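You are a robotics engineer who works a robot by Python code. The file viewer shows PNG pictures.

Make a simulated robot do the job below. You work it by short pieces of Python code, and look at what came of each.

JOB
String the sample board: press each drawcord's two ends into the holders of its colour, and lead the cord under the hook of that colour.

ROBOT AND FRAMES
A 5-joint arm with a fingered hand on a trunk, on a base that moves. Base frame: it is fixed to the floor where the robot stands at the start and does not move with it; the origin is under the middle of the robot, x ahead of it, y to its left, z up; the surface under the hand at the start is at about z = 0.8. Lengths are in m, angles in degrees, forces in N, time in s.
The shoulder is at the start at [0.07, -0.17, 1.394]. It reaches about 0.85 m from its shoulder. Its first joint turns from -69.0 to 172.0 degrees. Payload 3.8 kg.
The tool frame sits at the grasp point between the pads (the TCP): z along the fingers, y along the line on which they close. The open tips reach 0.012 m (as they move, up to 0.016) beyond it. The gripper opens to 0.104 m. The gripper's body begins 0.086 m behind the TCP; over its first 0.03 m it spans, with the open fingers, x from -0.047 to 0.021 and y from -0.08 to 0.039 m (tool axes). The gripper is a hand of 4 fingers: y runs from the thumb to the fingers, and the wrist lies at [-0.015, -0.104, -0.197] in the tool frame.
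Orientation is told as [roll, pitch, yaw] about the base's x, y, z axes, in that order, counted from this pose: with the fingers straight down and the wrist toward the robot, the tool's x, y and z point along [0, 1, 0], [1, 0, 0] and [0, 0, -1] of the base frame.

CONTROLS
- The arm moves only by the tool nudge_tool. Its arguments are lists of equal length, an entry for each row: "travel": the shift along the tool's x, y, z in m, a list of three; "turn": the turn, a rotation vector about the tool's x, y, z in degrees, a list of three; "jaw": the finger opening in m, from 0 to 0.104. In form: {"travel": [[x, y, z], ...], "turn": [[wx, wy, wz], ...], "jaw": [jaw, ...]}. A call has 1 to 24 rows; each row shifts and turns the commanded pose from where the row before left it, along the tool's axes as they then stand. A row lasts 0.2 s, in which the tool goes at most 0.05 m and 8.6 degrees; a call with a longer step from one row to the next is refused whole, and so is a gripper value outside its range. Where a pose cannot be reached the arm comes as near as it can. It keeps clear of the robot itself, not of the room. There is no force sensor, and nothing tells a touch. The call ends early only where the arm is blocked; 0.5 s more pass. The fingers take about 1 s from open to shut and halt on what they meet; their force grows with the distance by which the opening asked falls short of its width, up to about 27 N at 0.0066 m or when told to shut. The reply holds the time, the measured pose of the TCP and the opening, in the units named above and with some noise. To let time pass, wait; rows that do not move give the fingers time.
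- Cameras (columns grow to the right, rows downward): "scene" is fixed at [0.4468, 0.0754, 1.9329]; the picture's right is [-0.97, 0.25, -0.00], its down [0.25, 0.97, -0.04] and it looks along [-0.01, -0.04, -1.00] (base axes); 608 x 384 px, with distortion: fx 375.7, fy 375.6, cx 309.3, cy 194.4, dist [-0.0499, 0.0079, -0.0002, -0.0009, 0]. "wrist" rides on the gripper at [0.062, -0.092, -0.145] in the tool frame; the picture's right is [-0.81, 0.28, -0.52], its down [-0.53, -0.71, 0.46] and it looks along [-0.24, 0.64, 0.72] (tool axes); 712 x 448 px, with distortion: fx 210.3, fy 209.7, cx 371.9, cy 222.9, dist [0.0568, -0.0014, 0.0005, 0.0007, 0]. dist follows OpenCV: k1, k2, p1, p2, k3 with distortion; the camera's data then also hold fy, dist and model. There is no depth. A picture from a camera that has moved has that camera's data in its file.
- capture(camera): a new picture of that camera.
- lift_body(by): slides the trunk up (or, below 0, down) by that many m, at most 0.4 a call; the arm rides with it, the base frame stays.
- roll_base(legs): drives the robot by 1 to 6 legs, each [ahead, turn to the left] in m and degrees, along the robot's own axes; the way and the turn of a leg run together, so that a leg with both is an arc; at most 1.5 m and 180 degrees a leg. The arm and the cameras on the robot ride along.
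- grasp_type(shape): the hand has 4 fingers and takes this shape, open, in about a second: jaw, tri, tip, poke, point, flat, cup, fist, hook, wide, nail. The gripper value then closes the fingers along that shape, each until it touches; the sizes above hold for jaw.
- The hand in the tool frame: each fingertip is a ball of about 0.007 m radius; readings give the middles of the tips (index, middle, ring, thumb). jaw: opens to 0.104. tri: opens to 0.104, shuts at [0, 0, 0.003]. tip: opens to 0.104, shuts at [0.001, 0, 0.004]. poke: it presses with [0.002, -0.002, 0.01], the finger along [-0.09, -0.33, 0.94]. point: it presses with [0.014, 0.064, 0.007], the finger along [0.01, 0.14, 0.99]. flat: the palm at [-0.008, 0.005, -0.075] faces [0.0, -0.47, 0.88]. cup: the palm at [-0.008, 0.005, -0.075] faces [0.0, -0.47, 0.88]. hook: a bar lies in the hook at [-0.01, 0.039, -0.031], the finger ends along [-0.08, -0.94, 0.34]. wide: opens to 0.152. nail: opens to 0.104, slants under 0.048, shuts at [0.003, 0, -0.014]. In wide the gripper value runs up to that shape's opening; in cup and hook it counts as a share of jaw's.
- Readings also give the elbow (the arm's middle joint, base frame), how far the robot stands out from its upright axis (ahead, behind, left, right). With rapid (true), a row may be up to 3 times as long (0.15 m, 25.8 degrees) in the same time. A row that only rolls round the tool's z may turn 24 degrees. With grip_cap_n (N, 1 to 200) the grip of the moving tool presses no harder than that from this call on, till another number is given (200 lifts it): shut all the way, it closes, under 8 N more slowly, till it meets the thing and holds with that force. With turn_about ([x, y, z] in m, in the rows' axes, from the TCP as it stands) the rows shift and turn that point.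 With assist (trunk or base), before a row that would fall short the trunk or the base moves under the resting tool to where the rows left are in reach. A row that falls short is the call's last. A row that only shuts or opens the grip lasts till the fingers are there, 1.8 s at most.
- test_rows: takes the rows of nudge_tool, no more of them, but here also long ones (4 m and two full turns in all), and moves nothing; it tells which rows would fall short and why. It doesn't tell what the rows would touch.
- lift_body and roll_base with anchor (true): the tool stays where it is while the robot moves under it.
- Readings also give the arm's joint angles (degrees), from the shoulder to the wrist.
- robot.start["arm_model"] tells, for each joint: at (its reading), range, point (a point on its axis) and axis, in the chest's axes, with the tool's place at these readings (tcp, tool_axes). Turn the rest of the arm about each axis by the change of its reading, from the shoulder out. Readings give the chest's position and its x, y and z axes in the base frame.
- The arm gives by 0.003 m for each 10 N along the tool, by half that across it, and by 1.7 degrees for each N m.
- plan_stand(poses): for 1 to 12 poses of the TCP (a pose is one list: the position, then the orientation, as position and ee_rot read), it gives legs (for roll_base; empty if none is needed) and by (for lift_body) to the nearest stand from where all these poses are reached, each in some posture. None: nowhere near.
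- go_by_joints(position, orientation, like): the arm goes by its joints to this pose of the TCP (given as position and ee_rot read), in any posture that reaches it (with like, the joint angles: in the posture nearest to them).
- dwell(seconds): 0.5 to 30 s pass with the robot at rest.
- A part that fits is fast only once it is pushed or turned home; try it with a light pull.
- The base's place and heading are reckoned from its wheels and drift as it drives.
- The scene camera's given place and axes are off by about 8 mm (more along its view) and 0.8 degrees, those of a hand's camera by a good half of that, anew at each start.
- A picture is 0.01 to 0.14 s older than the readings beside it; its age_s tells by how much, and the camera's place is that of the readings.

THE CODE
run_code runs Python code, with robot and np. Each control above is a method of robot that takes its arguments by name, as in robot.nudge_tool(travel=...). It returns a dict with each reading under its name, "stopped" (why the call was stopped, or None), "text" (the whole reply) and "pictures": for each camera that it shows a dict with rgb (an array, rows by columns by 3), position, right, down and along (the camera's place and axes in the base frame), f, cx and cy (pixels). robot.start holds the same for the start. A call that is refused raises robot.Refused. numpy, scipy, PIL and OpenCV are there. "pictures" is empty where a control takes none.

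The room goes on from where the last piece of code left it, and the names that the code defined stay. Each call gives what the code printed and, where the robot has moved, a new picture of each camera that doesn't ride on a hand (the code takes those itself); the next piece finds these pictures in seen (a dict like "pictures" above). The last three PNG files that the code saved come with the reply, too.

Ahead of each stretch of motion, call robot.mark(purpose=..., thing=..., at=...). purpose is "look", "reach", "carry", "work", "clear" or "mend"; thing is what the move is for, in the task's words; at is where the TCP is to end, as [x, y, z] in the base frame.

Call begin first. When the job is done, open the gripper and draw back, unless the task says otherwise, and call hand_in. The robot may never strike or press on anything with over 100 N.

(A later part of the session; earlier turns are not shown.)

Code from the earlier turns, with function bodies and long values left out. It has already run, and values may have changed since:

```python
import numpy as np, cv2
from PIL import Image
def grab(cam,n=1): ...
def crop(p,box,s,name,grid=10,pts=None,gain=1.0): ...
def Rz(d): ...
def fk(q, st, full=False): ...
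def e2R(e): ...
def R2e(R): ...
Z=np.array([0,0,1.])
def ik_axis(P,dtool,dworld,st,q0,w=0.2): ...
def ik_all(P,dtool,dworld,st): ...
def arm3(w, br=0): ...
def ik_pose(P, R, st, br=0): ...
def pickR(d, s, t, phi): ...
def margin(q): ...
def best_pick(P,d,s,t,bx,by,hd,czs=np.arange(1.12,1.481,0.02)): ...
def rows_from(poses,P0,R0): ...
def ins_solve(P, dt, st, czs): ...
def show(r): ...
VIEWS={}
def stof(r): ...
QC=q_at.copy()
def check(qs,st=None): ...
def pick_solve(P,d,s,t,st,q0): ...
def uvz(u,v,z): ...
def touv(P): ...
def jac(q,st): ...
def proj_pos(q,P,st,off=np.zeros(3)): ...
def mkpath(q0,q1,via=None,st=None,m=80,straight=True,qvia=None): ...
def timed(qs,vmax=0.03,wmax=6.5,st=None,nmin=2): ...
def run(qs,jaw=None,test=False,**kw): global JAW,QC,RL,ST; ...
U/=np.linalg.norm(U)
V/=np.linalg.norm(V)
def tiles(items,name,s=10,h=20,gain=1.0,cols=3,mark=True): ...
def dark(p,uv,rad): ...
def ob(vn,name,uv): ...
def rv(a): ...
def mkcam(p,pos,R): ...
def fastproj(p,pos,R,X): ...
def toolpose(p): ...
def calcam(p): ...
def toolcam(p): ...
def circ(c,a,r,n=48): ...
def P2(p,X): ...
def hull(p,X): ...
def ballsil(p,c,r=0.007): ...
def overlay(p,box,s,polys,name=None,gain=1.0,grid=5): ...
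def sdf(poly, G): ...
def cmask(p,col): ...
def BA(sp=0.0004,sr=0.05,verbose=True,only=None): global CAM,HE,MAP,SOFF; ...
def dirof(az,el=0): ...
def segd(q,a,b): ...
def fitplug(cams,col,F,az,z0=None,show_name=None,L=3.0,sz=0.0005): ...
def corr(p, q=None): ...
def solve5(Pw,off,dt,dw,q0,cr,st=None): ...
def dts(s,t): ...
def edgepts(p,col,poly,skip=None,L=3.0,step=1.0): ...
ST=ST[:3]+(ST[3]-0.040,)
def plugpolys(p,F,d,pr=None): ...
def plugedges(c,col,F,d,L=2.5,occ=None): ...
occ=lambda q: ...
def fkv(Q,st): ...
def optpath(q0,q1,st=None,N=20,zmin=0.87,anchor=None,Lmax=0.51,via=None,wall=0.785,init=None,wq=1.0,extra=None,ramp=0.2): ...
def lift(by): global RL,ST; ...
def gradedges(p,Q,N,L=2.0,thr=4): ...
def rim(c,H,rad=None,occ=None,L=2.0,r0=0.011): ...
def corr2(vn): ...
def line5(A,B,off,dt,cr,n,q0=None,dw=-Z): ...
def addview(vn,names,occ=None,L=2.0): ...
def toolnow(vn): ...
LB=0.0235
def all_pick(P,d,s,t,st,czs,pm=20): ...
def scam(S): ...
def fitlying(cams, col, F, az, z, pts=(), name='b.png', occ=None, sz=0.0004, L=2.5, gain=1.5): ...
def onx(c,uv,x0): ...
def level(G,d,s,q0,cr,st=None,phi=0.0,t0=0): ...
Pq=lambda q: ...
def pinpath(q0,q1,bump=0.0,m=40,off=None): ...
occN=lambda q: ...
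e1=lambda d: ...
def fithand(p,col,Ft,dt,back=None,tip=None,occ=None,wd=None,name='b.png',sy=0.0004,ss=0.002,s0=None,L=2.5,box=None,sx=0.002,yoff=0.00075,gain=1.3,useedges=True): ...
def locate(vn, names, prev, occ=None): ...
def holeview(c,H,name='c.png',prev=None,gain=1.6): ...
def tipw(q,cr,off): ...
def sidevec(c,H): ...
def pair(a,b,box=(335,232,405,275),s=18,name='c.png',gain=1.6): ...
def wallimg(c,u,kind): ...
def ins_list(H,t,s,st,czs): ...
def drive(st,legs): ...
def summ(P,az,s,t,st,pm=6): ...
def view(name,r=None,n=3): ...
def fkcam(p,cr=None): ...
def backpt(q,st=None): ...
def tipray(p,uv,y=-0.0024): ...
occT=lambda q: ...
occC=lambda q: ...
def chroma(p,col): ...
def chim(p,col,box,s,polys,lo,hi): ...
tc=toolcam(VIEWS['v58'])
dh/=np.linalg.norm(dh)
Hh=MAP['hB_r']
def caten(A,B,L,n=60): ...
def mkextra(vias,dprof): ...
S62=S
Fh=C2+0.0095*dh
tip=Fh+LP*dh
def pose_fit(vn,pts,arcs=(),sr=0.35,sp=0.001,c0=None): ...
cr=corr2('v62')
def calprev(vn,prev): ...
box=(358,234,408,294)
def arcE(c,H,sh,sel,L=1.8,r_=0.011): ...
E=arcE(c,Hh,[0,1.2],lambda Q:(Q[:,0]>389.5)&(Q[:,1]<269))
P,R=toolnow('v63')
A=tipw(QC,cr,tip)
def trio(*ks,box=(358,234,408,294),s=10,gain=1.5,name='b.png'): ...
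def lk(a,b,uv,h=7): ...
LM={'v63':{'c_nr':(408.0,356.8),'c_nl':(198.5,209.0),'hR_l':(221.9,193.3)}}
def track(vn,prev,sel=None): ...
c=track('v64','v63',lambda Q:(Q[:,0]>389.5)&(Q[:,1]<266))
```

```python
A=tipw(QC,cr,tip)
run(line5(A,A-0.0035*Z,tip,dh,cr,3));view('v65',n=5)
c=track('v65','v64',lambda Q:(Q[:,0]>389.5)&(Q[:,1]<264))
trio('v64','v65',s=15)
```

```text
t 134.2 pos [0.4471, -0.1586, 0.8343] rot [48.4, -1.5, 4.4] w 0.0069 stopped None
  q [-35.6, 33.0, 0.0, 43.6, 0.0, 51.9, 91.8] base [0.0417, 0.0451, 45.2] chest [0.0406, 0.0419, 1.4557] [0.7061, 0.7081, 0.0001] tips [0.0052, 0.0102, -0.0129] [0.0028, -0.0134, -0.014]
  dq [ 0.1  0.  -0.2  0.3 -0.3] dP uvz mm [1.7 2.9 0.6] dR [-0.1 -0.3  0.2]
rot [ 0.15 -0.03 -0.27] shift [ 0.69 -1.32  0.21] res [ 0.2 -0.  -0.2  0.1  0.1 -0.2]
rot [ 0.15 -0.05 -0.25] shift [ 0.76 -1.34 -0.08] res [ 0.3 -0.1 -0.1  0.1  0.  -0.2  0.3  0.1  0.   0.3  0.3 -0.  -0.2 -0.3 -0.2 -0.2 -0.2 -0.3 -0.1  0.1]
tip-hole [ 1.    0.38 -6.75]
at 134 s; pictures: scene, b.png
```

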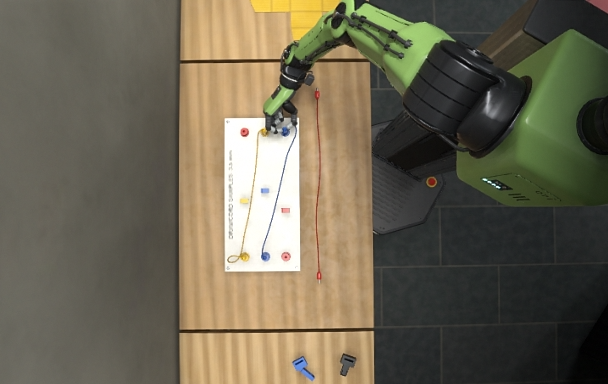

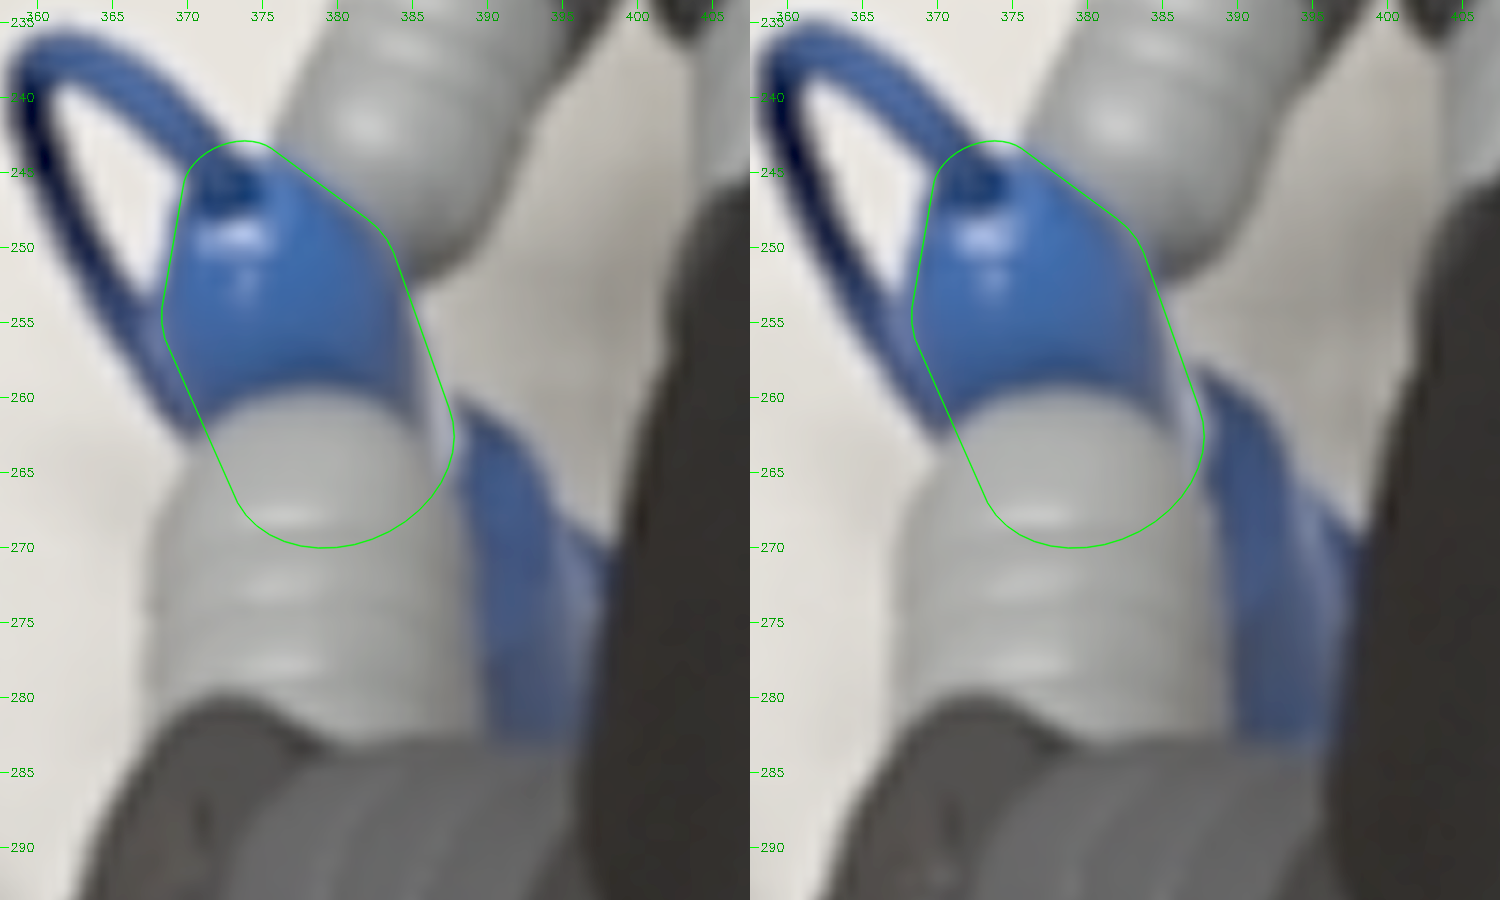

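```python
A=tipw(QC,cr,tip)
run([QC]+line5(A,A-0.007*Z,tip,dh,cr,4),grip_cap_n=14);view('v66',n=5)
c=track('v66','v65',lambda Q:(Q[:,0]>388.5)&(Q[:,1]<261))
trio('v65','v66',s=15)
S=grab('scene',3);crop(S,(245,100,305,150),16,'c.png');
```

```text
t 135.6 pos [0.4475, -0.1587, 0.8296] rot [48.6, -1.2, 3.0] w 0.0084 stopped None
  q [-34.1, 32.3, 0.0, 41.3, 0.0, 52.3, 92.0] base [0.0417, 0.0451, 45.2] chest [0.0397, 0.0418, 1.4565] [0.7062, 0.708, 0.0003] tips [0.004, 0.0094, -0.0152] [0.0055, -0.0153, -0.0139]
  dq [-0.1  0.3  0.2  0.   0.2] dP uvz mm [2.  2.9 2.9] dR [ 0.1 -0.   0.1]
rot [ 0.11 -0.11 -0.08] shift [ 0.44 -0.72  0.26] res [ 0.1 -0.  -0.5  0.7  0.6 -0.8]
rot [ 0.14 -0.14 -0.07] shift [ 0.44 -0.71 -0.17] res [ 0.4 -0.2 -0.5  0.7  0.6 -0.9 -0.1 -0.3 -0.3  0.   0.  -0.1  0.1  0.1 -0.4 -0.3]
tip-hole [  2.46   0.68 -12.05]
at 136 s; pictures: scene, b.png, c.png
```

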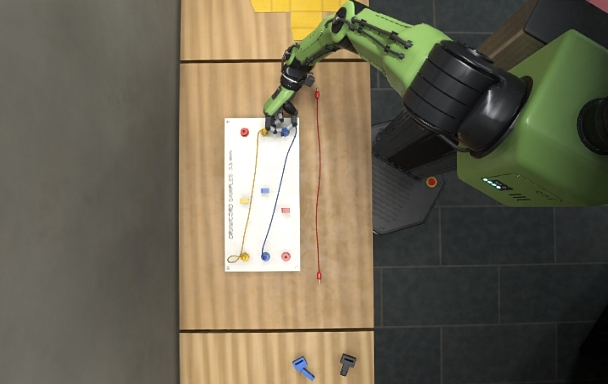

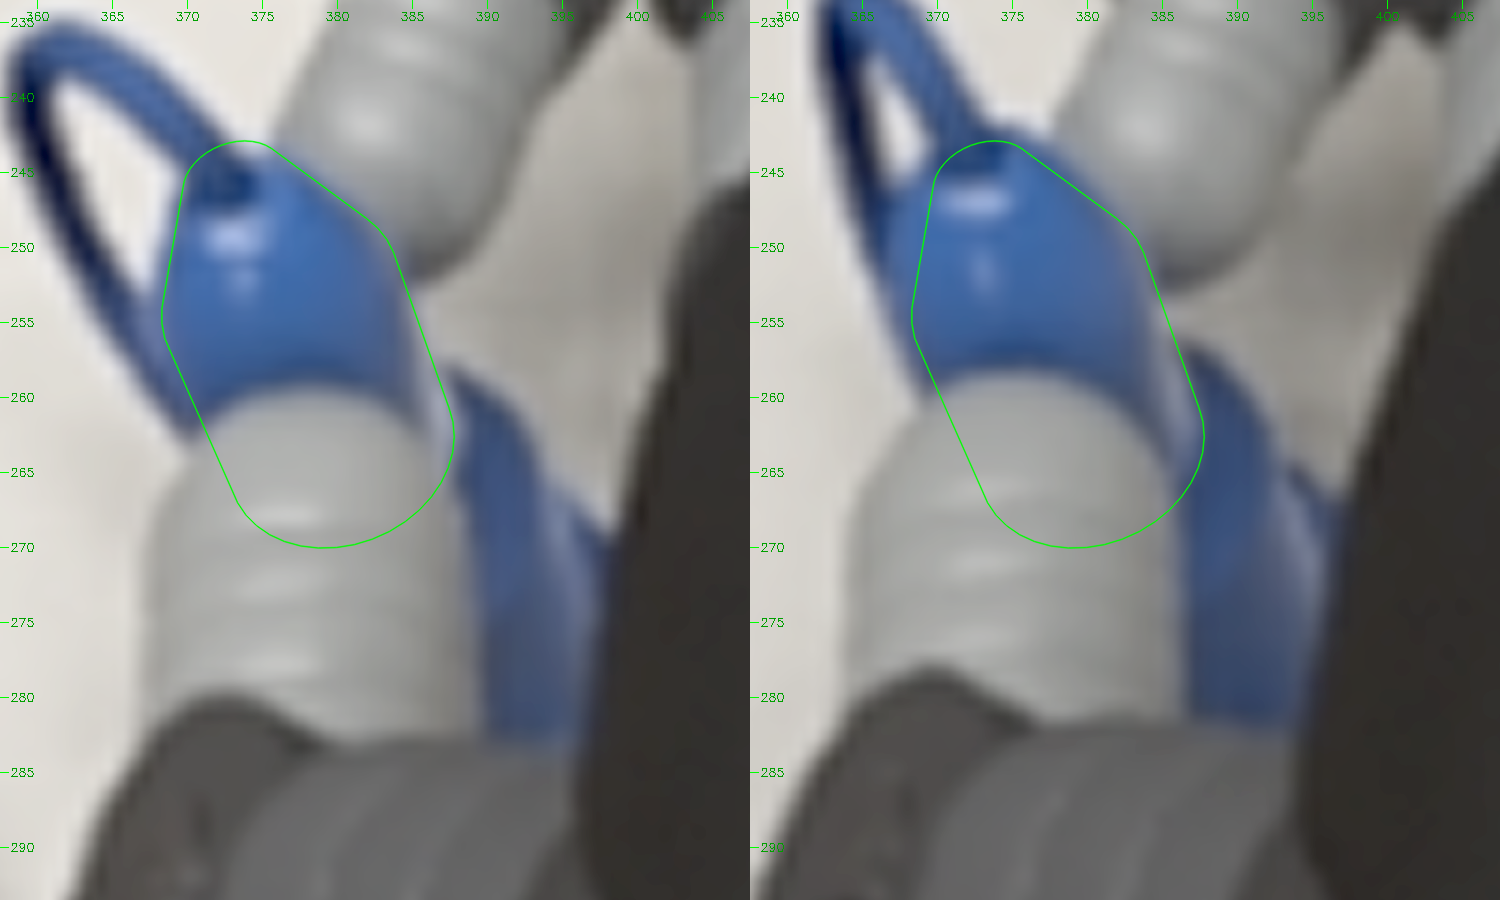

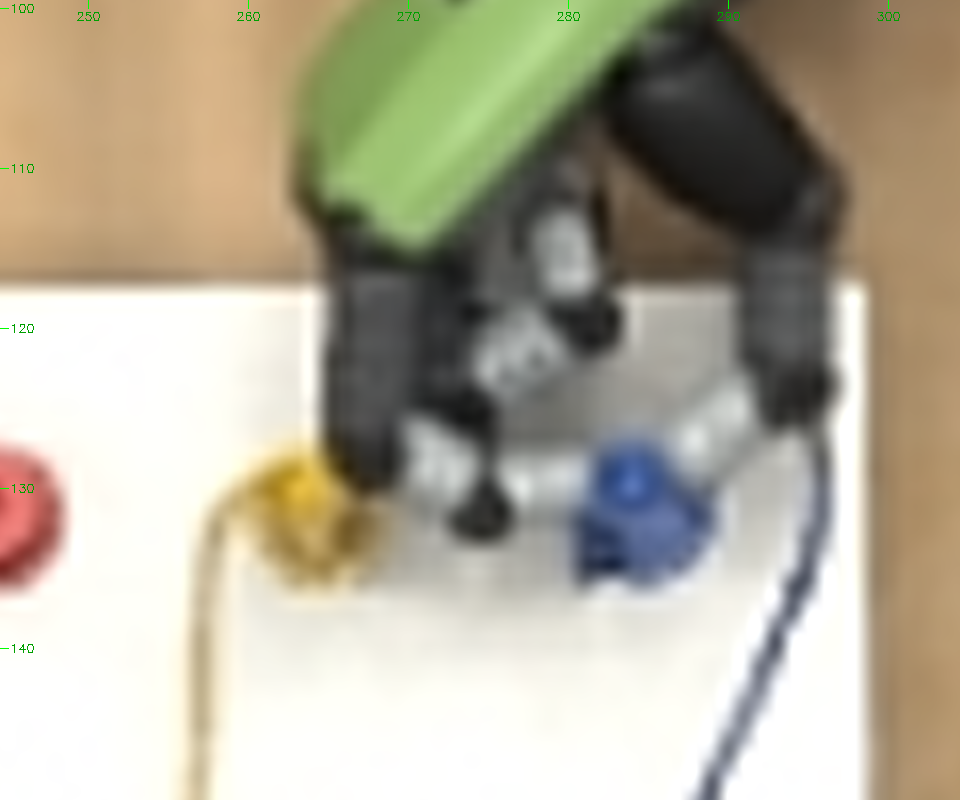

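```python
A=tipw(QC,cr,tip)
run(line5(A,A-0.004*Z-0.0008*U,tip,dh,cr,3));view('v67',n=5)
c=track('v67','v66',lambda Q:(Q[:,0]>388.5)&(Q[:,1]<260))
trio('v66','v67',s=15)
```

```text
t 136.4 pos [0.4468, -0.1602, 0.8271] rot [48.4, -1.6, 2.5] w 0.0089 stopped None
  q [-33.1, 31.7, 0.0, 39.4, 0.0, 53.3, 91.6] base [0.0417, 0.0451, 45.2] chest [0.0393, 0.0422, 1.4565] [0.7061, 0.7081, 0.0003] tips [0.0037, 0.0091, -0.0138] [0.0056, -0.0134, -0.0147]
  dq [ 0.   0.3 -0.2  0.6  0. ] dP uvz mm [2.4 1.3 4.4] dR [-0.1 -0.4  0.3]
rot [ 0.09 -0.09 -0.21] shift [0.2  0.14 0.18] res [-0.  -0.   0.   0.6 -0.  -0.6]
rot [ 0.14 -0.12 -0.21] shift [ 0.14  0.19 -0.32] res [ 0.5 -0.2  0.1  0.5  0.  -0.7 -0.3 -0.4 -0.3  0.2  0.2 -0.1 -0.5 -0.5 -0.1 -0.2 -0.2  0.1]
tip-hole [  2.06   0.38 -15.18]
at 136 s; pictures: scene, b.png
```

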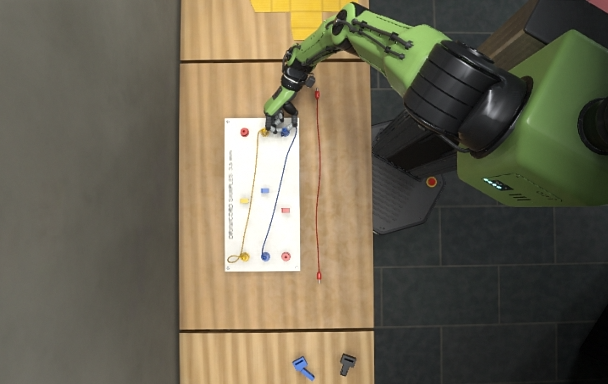

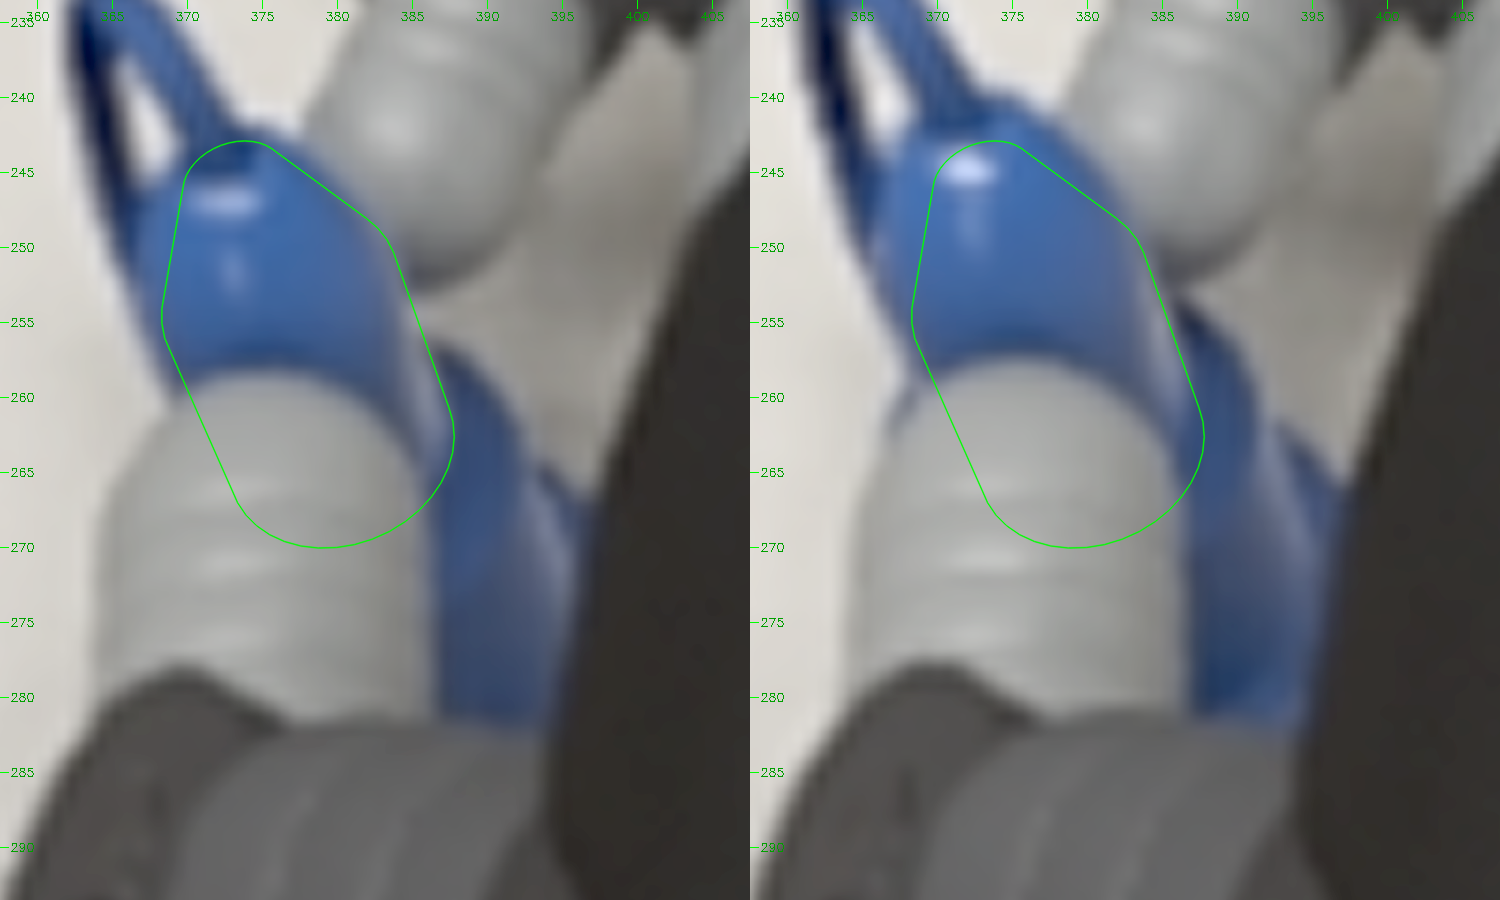

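```python
print('model back in v63',P2(tc,Fh-LB*dh))
T=[]
for k in ('v65','v66','v67'):
    c=CAM[k];print(k,[P2(c,Hh+(LB+g)*Z).round(1) for g in (0,0.002,0.004)])
    T.append(overlay(c,(358,230,402,280),12,plugpolys(c,Hh,-Z)[:1]+[P2(c,circ(Hh,Z,0.011))],gain=1.5))
Image.fromarray(np.hstack(T)).save('b.png')
```

```text
model back in v63 [373.0784 245.5946]
v65 [array([374.5, 250.6]), array([373.9, 249. ]), array([373.3, 247.4])]
v66 [array([371.9, 248. ]), array([371.2, 246.3]), array([370.5, 244.6])]
v67 [array([370.9, 244.6]), array([370.2, 242.8]), array([369.5, 241.1])]
at 136 s; pictures: b.png
```

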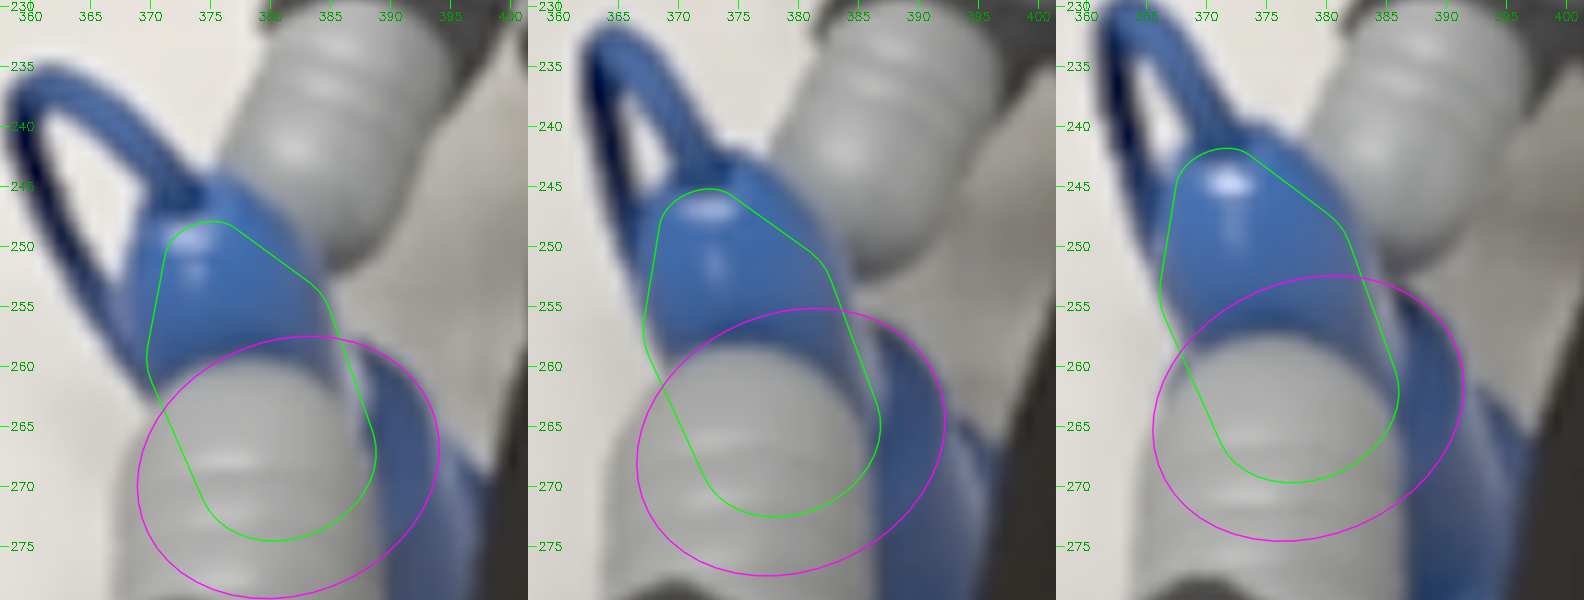

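```python
def crof(vn):
    P,R=toolnow(vn);Pf,Rf=fk(VIEWS[vn]['q'],VIEWS[vn]['st']);return P-Pf,R@Rf.T
cra,crb=crof('v62'),crof('v63');print(cra[0],crb[0]);cr=((cra[0]+crb[0])/2,crb[1])
PC=np.array([0.0028,-0.0016,-0.0135])
A=tipw(QC,cr,PC);print('pinch cmd',1000*touv(A-Hh))
B=Hh+0.0165*Z
q1=solve5(A+0.005*Z,PC,dh,-Z,QC,cr);q2=solve5((A+0.005*Z+B)/2,PC,dh,-Z,QC,cr);q3=solve5(B,PC,dh,-Z,QC,cr)
robot.mark(purpose='mend',thing='blue right end: grip higher to press it home',at=fk(q3,ST)[0].tolist())
run([q1,q1,q2,q3],jaw=[0,0.021,0.021,0.021],grip_cap_n=8);view('v68',n=5)
c=track('v68','v65')
box=(355,228,410,290)
Image.fromarray(np.hstack([overlay(c,box,14,plugpolys(c,Hh,-Z)[:1]+[P2(c,circ(Hh,Z,0.011))],gain=1.5),crop(c,box,14,None,grid=5,gain=1.5)])).save('b.png')
S=grab('scene',3);crop(S,(245,100,305,150),16,'c.png');
```

```text
[0.0007 0.0012 0.0001] [ 0.0003  0.0019 -0.0003]
pinch cmd [ 0.108  -3.3267  3.1041]
t 138.1 pos [0.4449, -0.1559, 0.8365] rot [48.2, -0.9, 4.8] w 0.0221 stopped None
  q [-36.7, 33.3, 0.0, 46.2, 0.0, 50.0, 92.0] base [0.0417, 0.0451, 45.2] chest [0.0411, 0.0408, 1.4558] [0.7061, 0.7081, 0.0001] tips [0.0033, 0.0177, -0.0141] [0.0034, -0.0187, -0.0148]
  dq [-0.  -0.   0.1 -0.2 -0.2] dP uvz mm [0.  1.7 0.5] dR [-0.2  0.   0.1]
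rot [ 0.01 -0.03 -0.23] shift [ 0.31 -0.78  0.05] res [ 0.1 -0.   0.  -0.2 -0.1  0.2]
tip-hole [-0.95  2.75 -4.82]
at 138 s; pictures: scene, b.png, c.png
```

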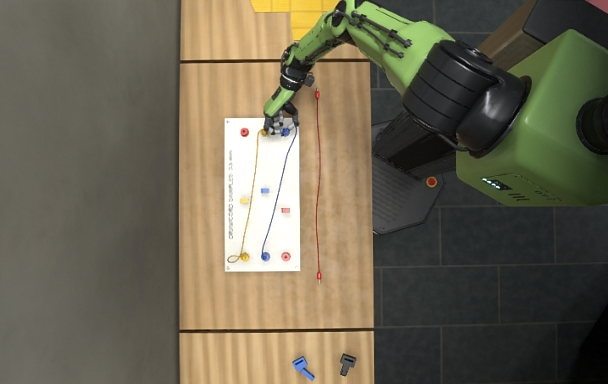

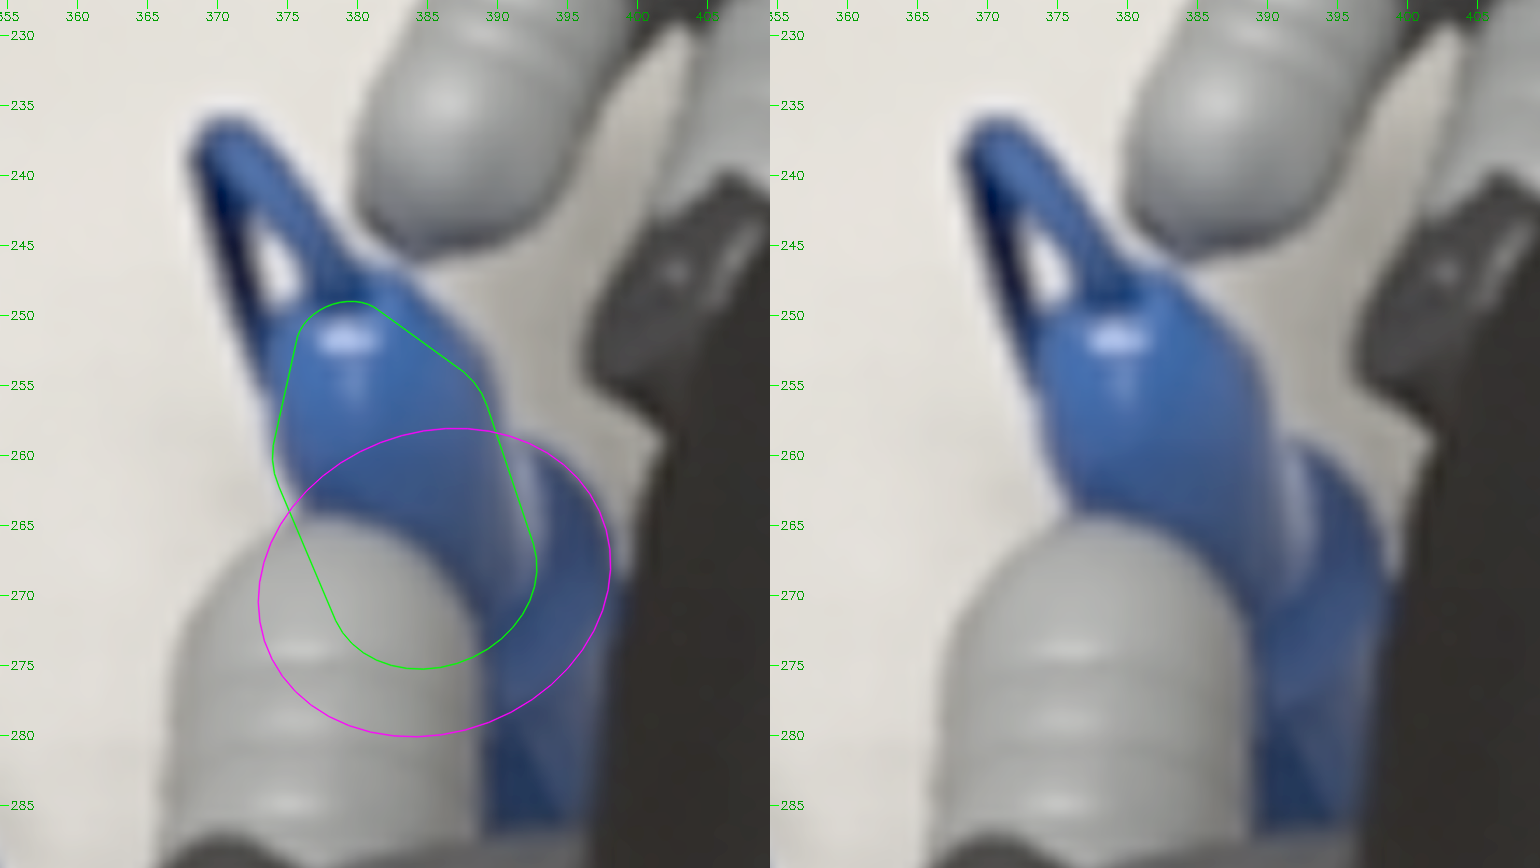

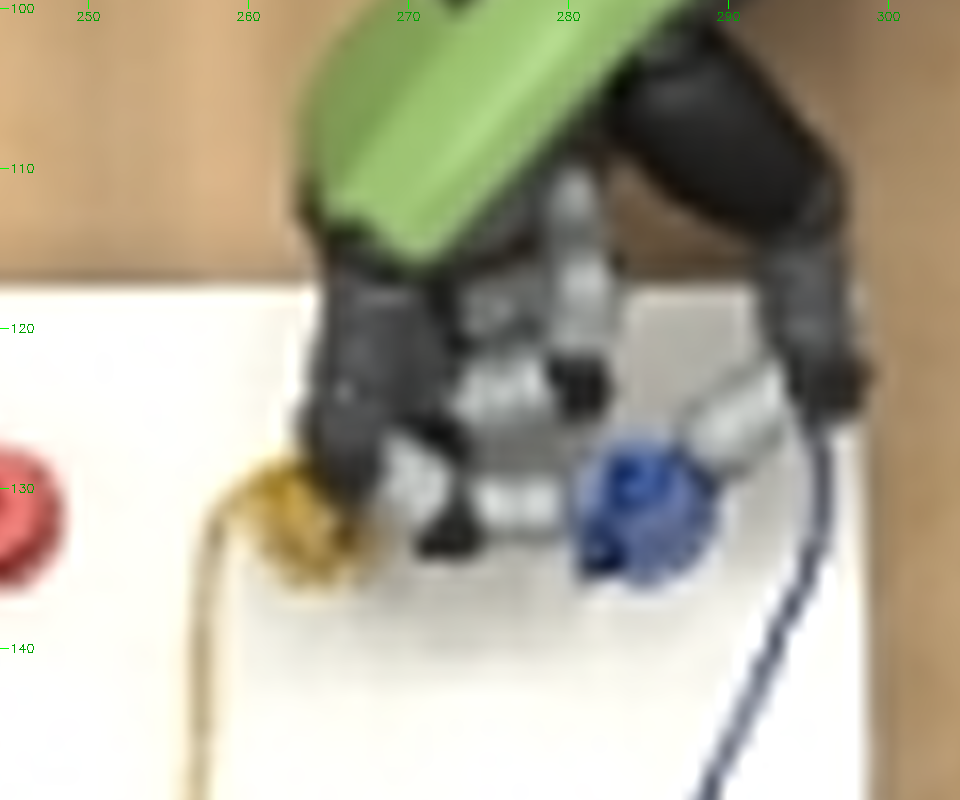

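```python
run([QC],jaw=0.0,grip_cap_n=16);view('v69',n=4)
robot.mark(purpose='work',thing='press blue right end home',at=(fk(QC,ST)[0]-0.007*Z).tolist())
A=tipw(QC,cr,PC)
run(line5(A,A-0.006*Z,PC,dh,cr,4));view('v70',n=4)
T=[]
for k,pk in (('v69','v68'),('v70','v69')):
    c=track(k,pk);T.append(overlay(c,box,14,plugpolys(c,Hh,-Z)[:1]+[P2(c,circ(Hh,Z,0.011))],gain=1.5))
Image.fromarray(np.hstack(T)).save('b.png')
```

```text
t 139.6 pos [0.4469, -0.1552, 0.8386] rot [48.2, -1.1, 4.9] w 0.0086 stopped None
  q [-36.7, 33.4, 0.0, 46.1, 0.0, 50.2, 92.0] base [0.0417, 0.0451, 45.2] chest [0.0412, 0.0409, 1.4559] [0.7061, 0.7081, 0.0] tips [0.0024, 0.012, -0.013] [0.0035, -0.0142, -0.0145]
  dq [-0.   0.1  0.   0.  -0.2] dP uvz mm [1.8 2.9 2.6] dR [-0.2 -0.2  0.2]
t 140.8 pos [0.4466, -0.1556, 0.8323] rot [48.2, -1.1, 3.9] w 0.0101 stopped None
  q [-35.5, 32.8, 0.0, 44.2, 0.0, 50.8, 92.0] base [0.0417, 0.0451, 45.2] chest [0.041, 0.0424, 1.4564] [0.7061, 0.7081, 0.0002] tips [0.0028, 0.0116, -0.0145] [0.0048, -0.0143, -0.0151]
  dq [-0.2  0.3  0.3  0.1  0. ] dP uvz mm [1.4 2.4 2.3] dR [-0.2 -0.2  0.3]
rot [ 0.16  0.11 -0.31] shift [ 1.57 -0.22 -0.  ] res [ 0.1 -0.2 -0.6 -0.2  0.6  0.4]
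tip-hole [-0.59  2.98 -4.43]
rot [ 0.18 -0.09 -0.32] shift [ 0.45 -1.7   0.37] res [ 0.3  0.   0.   0.3 -0.2 -0.5]
tip-hole [ 0.41  3.57 -7.57]
at 141 s; pictures: scene, b.png
```

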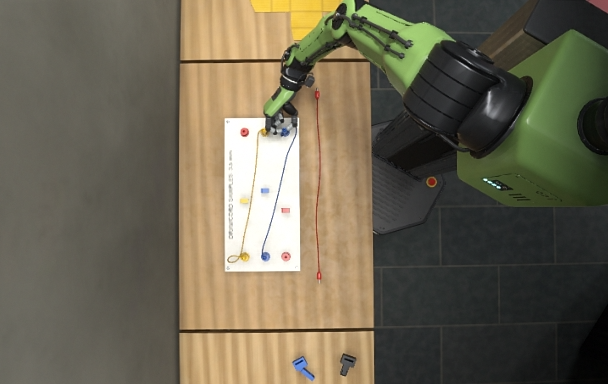

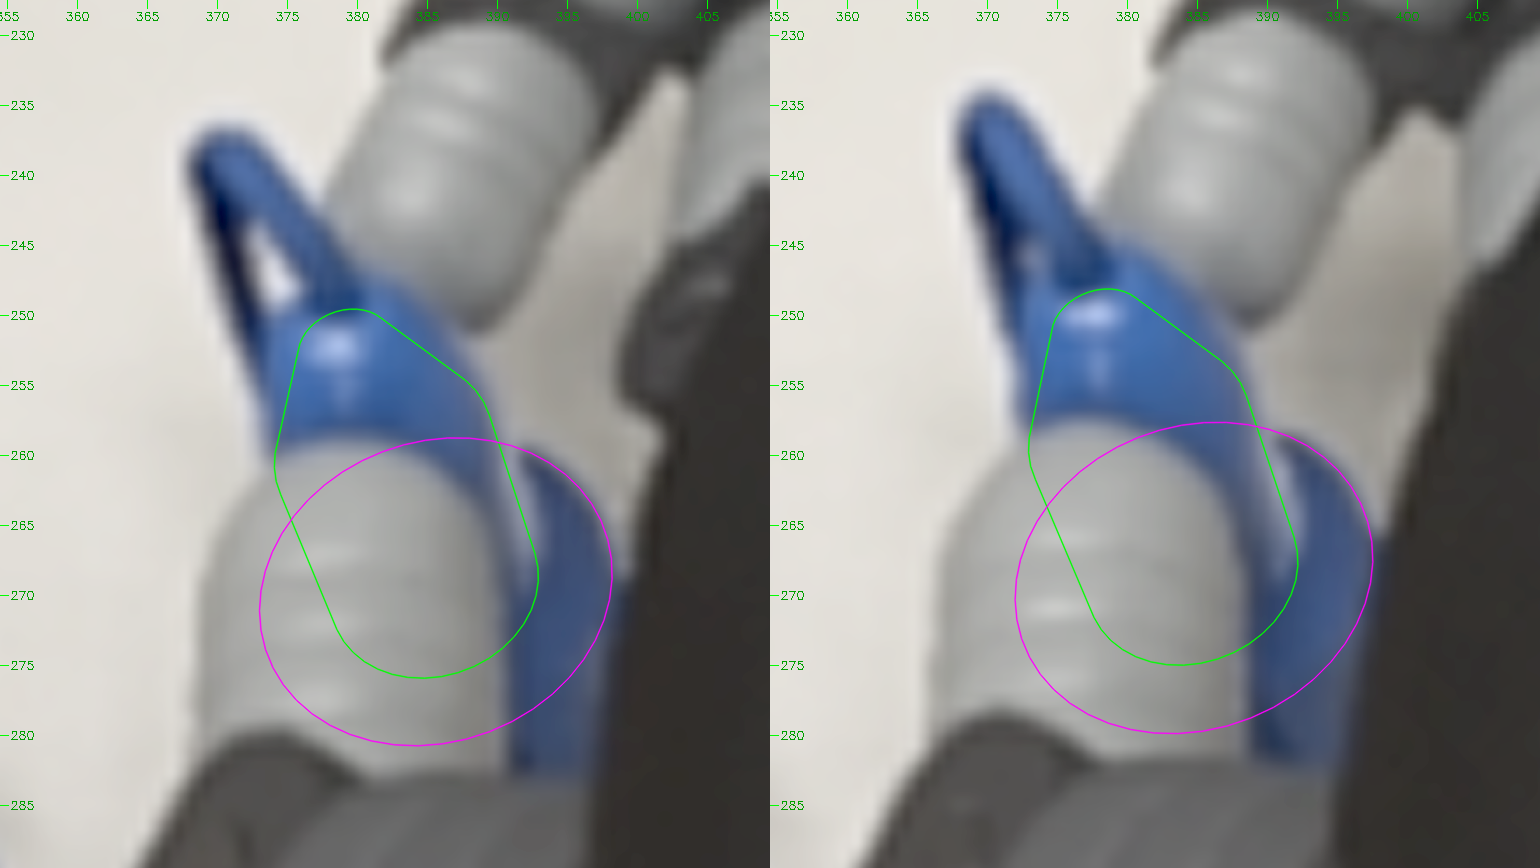

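```python
A=tipw(QC,cr,PC)
run([QC]+line5(A,A-0.004*Z-0.0006*U-0.0004*V,PC,dh,cr,3),grip_cap_n=22);view('v71',n=4)
T=[T[-1]]
for k,pk in (('v71','v70'),):
    c=track(k,pk);T.append(overlay(c,box,14,plugpolys(c,Hh,-Z)[:1]+[P2(c,circ(Hh,Z,0.011))],gain=1.5))
Image.fromarray(np.hstack(T)).save('b.png')
```

```text
t 142.0 pos [0.4469, -0.1549, 0.8319] rot [48.4, -1.2, 3.3] w 0.0101 stopped None
  q [-34.6, 32.4, 0.0, 42.7, 0.0, 51.4, 92.1] base [0.0417, 0.0451, 45.2] chest [0.0405, 0.0426, 1.4564] [0.7061, 0.7081, 0.0004] tips [0.0045, 0.0108, -0.0148] [0.0064, -0.0132, -0.0154]
  dq [-0.2  0.5  0.3  0.2  0.3] dP uvz mm [2.  3.5 5.9] dR [ 0.1 -0.2  0.4]
rot [ 0.02 -0.08 -0.18] shift [-0.34 -0.85  0.22] res [ 0.1  0.1  0.2  0.7 -0.3 -0.8]
tip-hole [  1.25   3.75 -10.46]
at 142 s; pictures: scene, b.png
```

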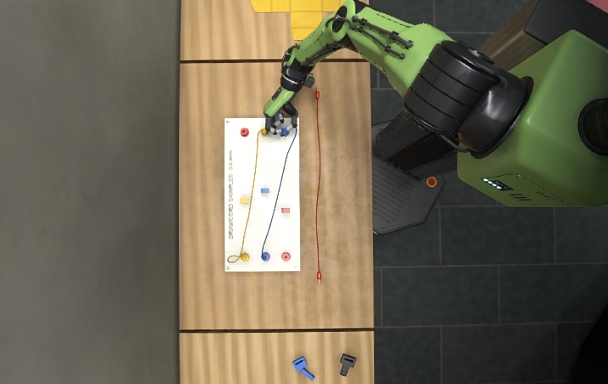

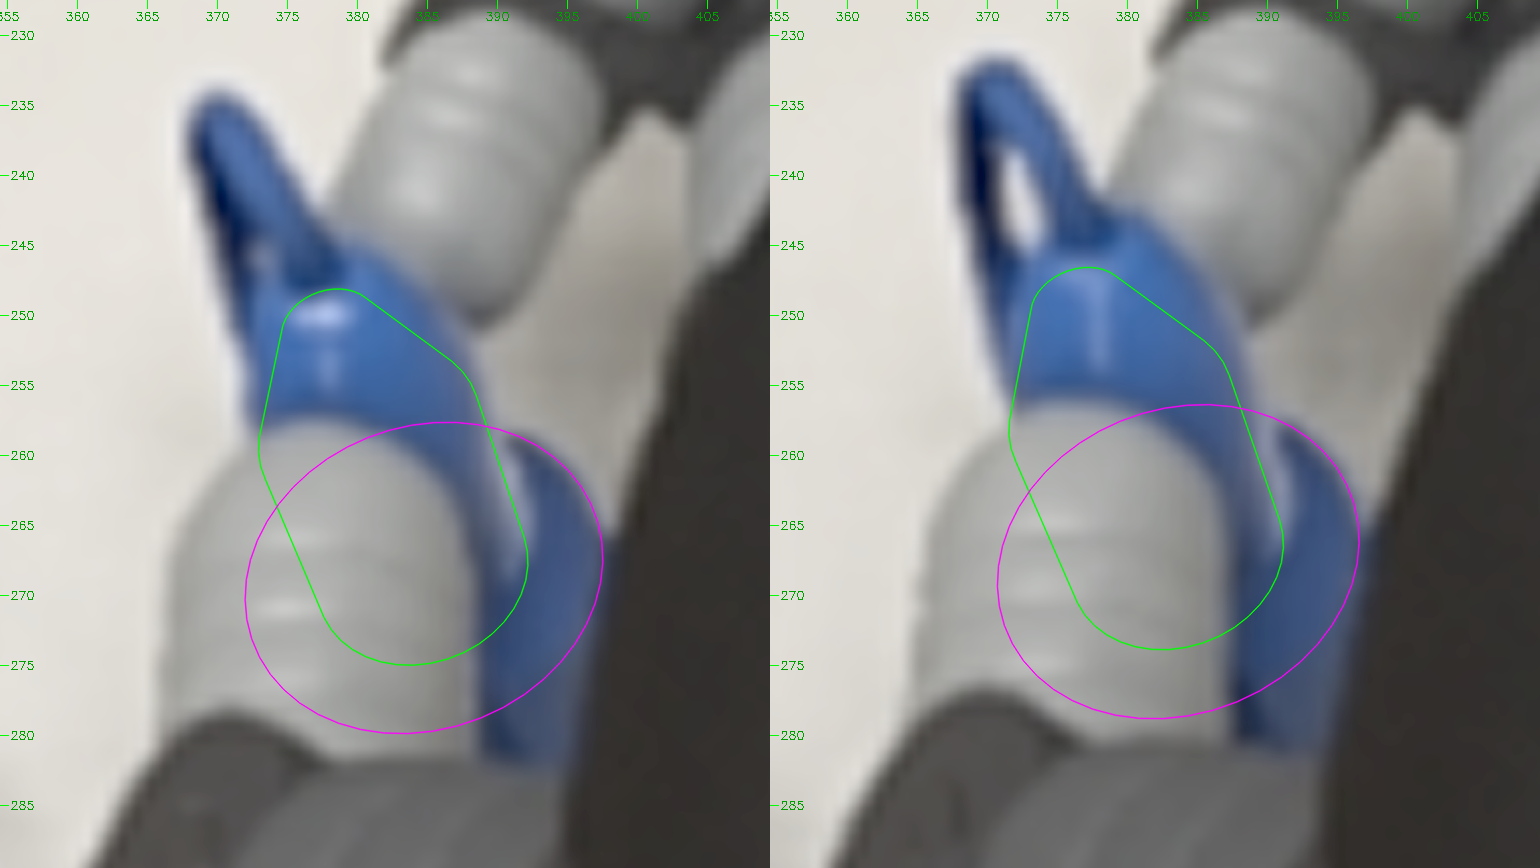

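```python
bx=(340,225,425,335)
Image.fromarray(np.hstack([crop(VIEWS[k],bx,6,None,grid=10,gain=1.6) for k in ('v62','v68','v71')])).save('a.png')
S71=grab('scene',8)
Image.fromarray(np.hstack([crop(x,(270,112,304,146),15,None,grid=5,gain=0.9) for x in (S62,S,S71)])).save('c.png')
```

```text
at 142 s; pictures: a.png, c.png
```

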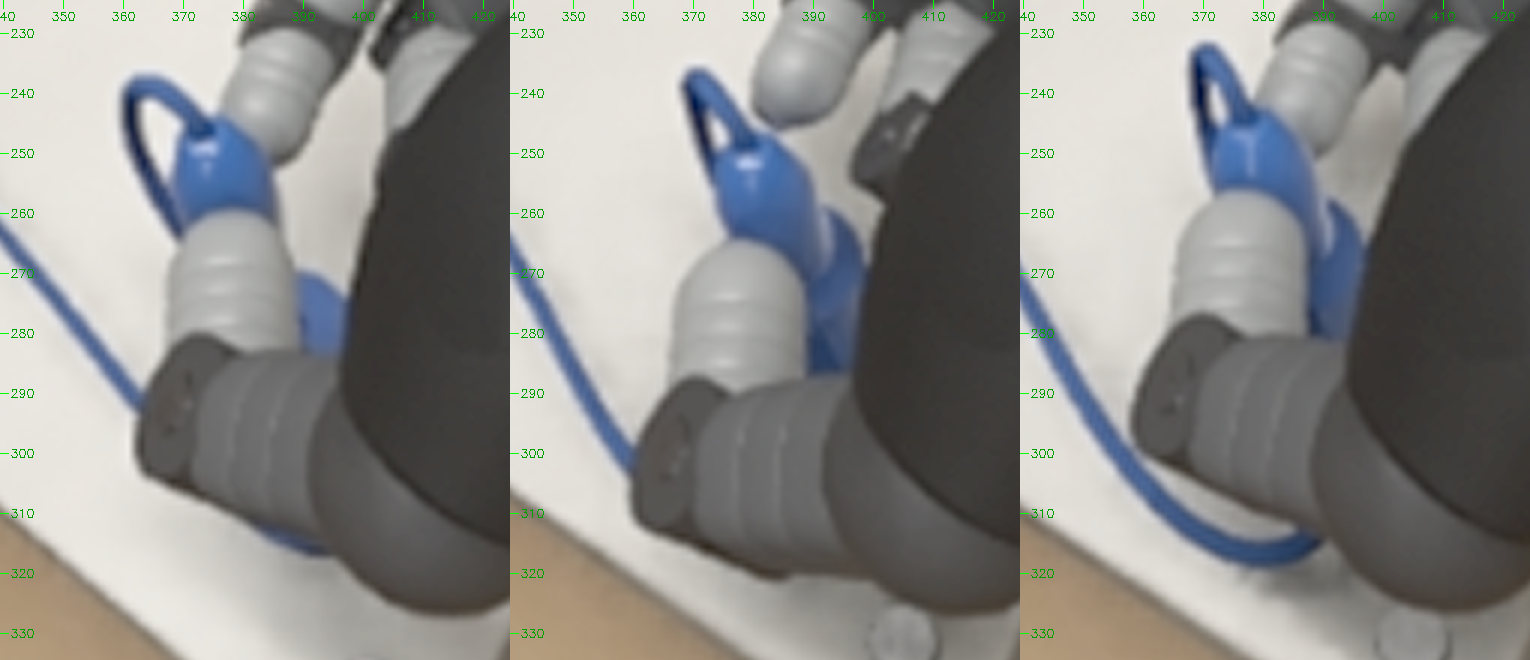

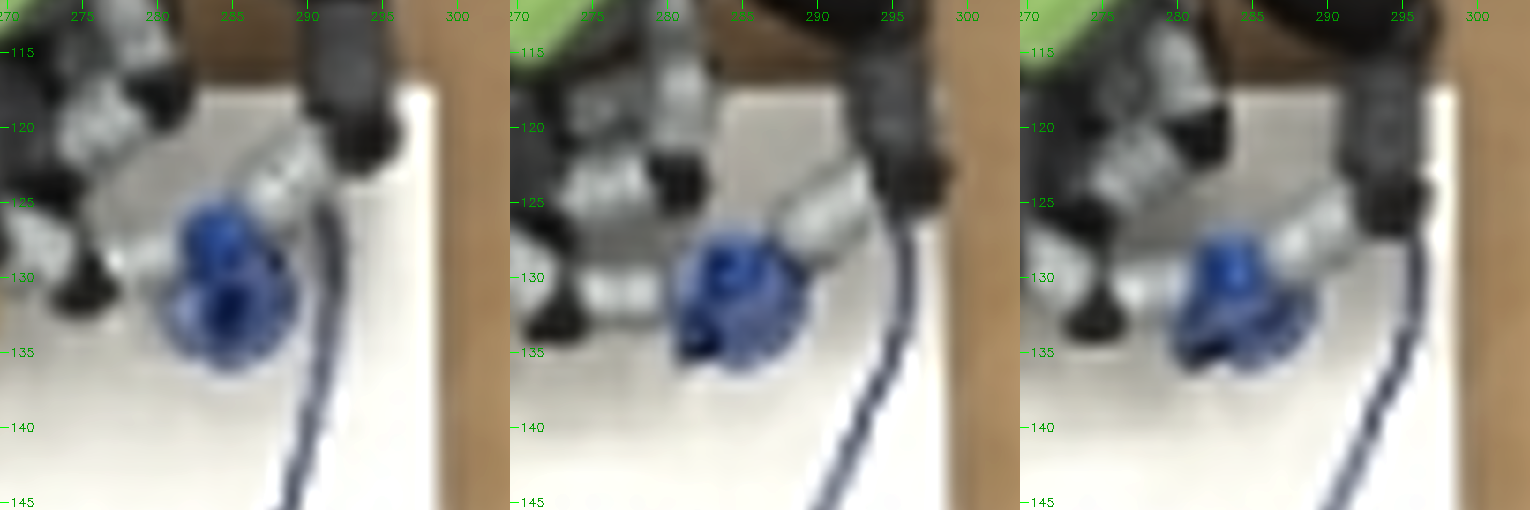

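```python
A=tipw(QC,cr,PC);B=Hh+0.0275*Z;print(1000*touv(A-Hh))
robot.mark(purpose='mend',thing='blue right end: lift it off its own cord',at=(fk(QC,ST)[0]+0.021*Z).tolist())
qs=line5(A,Hh+0.013*Z,PC,dh,cr,2);run(qs)
qs=line5(Hh+0.013*Z,B,PC,dh,cr,4);run(qs,grip_cap_n=12);view('v72',n=5)
c=track('v72','v68')
Image.fromarray(np.hstack([overlay(c,box,14,plugpolys(tc,Fh,dh)+[P2(c,circ(Hh,Z,0.011))],gain=1.5),crop(c,box,14,None,grid=5,gain=1.5)])).save('b.png')
S=grab('scene',4);crop(S,(260,105,310,155),16,'c.png');
```

```text
[-0.6 -0.4  6.5]
t 142.8 pos [0.447, -0.1552, 0.8326] rot [48.5, -1.2, 3.9] w 0.0087 stopped None
  q [-35.5, 32.7, 0.0, 43.9, 0.0, 51.2, 92.0] base [0.0417, 0.0451, 45.2] chest [0.0419, 0.0412, 1.4549] [0.7061, 0.7081, 0.0] tips [0.0026, 0.0107, -0.0142] [0.0047, -0.0129, -0.0155]
  dq [ 0.4 -0.1 -0.9  0.7 -0.1] dP uvz mm [1.8 2.9 0.1] dR [ 0.2 -0.2 -0.2]
t 144.1 pos [0.4456, -0.1544, 0.8487] rot [48.6, -1.2, 6.9] w 0.0 stopped None
  q [-38.8, 34.8, 0.0, 49.5, 0.0, 49.7, 92.4] base [0.0417, 0.0451, 45.2] chest [0.0419, 0.0412, 1.4551] [0.7059, 0.7083, 0.0] tips [0.0053, 0.0035, -0.0152] [0.0034, -0.007, -0.0158]
  dq [ 0.2 -0.2 -0.2  0.2 -0.1] dP uvz mm [0.6 3.4 1.7] dR [ 0.3 -0.2  0.1]
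rot [ 0.06  0.02 -0.13] shift [ 0.24  0.09 -0.08] res [ 0.1 -0.   0.5 -0.8 -0.6  0.9]
tip-hole [-1.31  5.78  5.74]
at 144 s; pictures: scene, b.png, c.png
```

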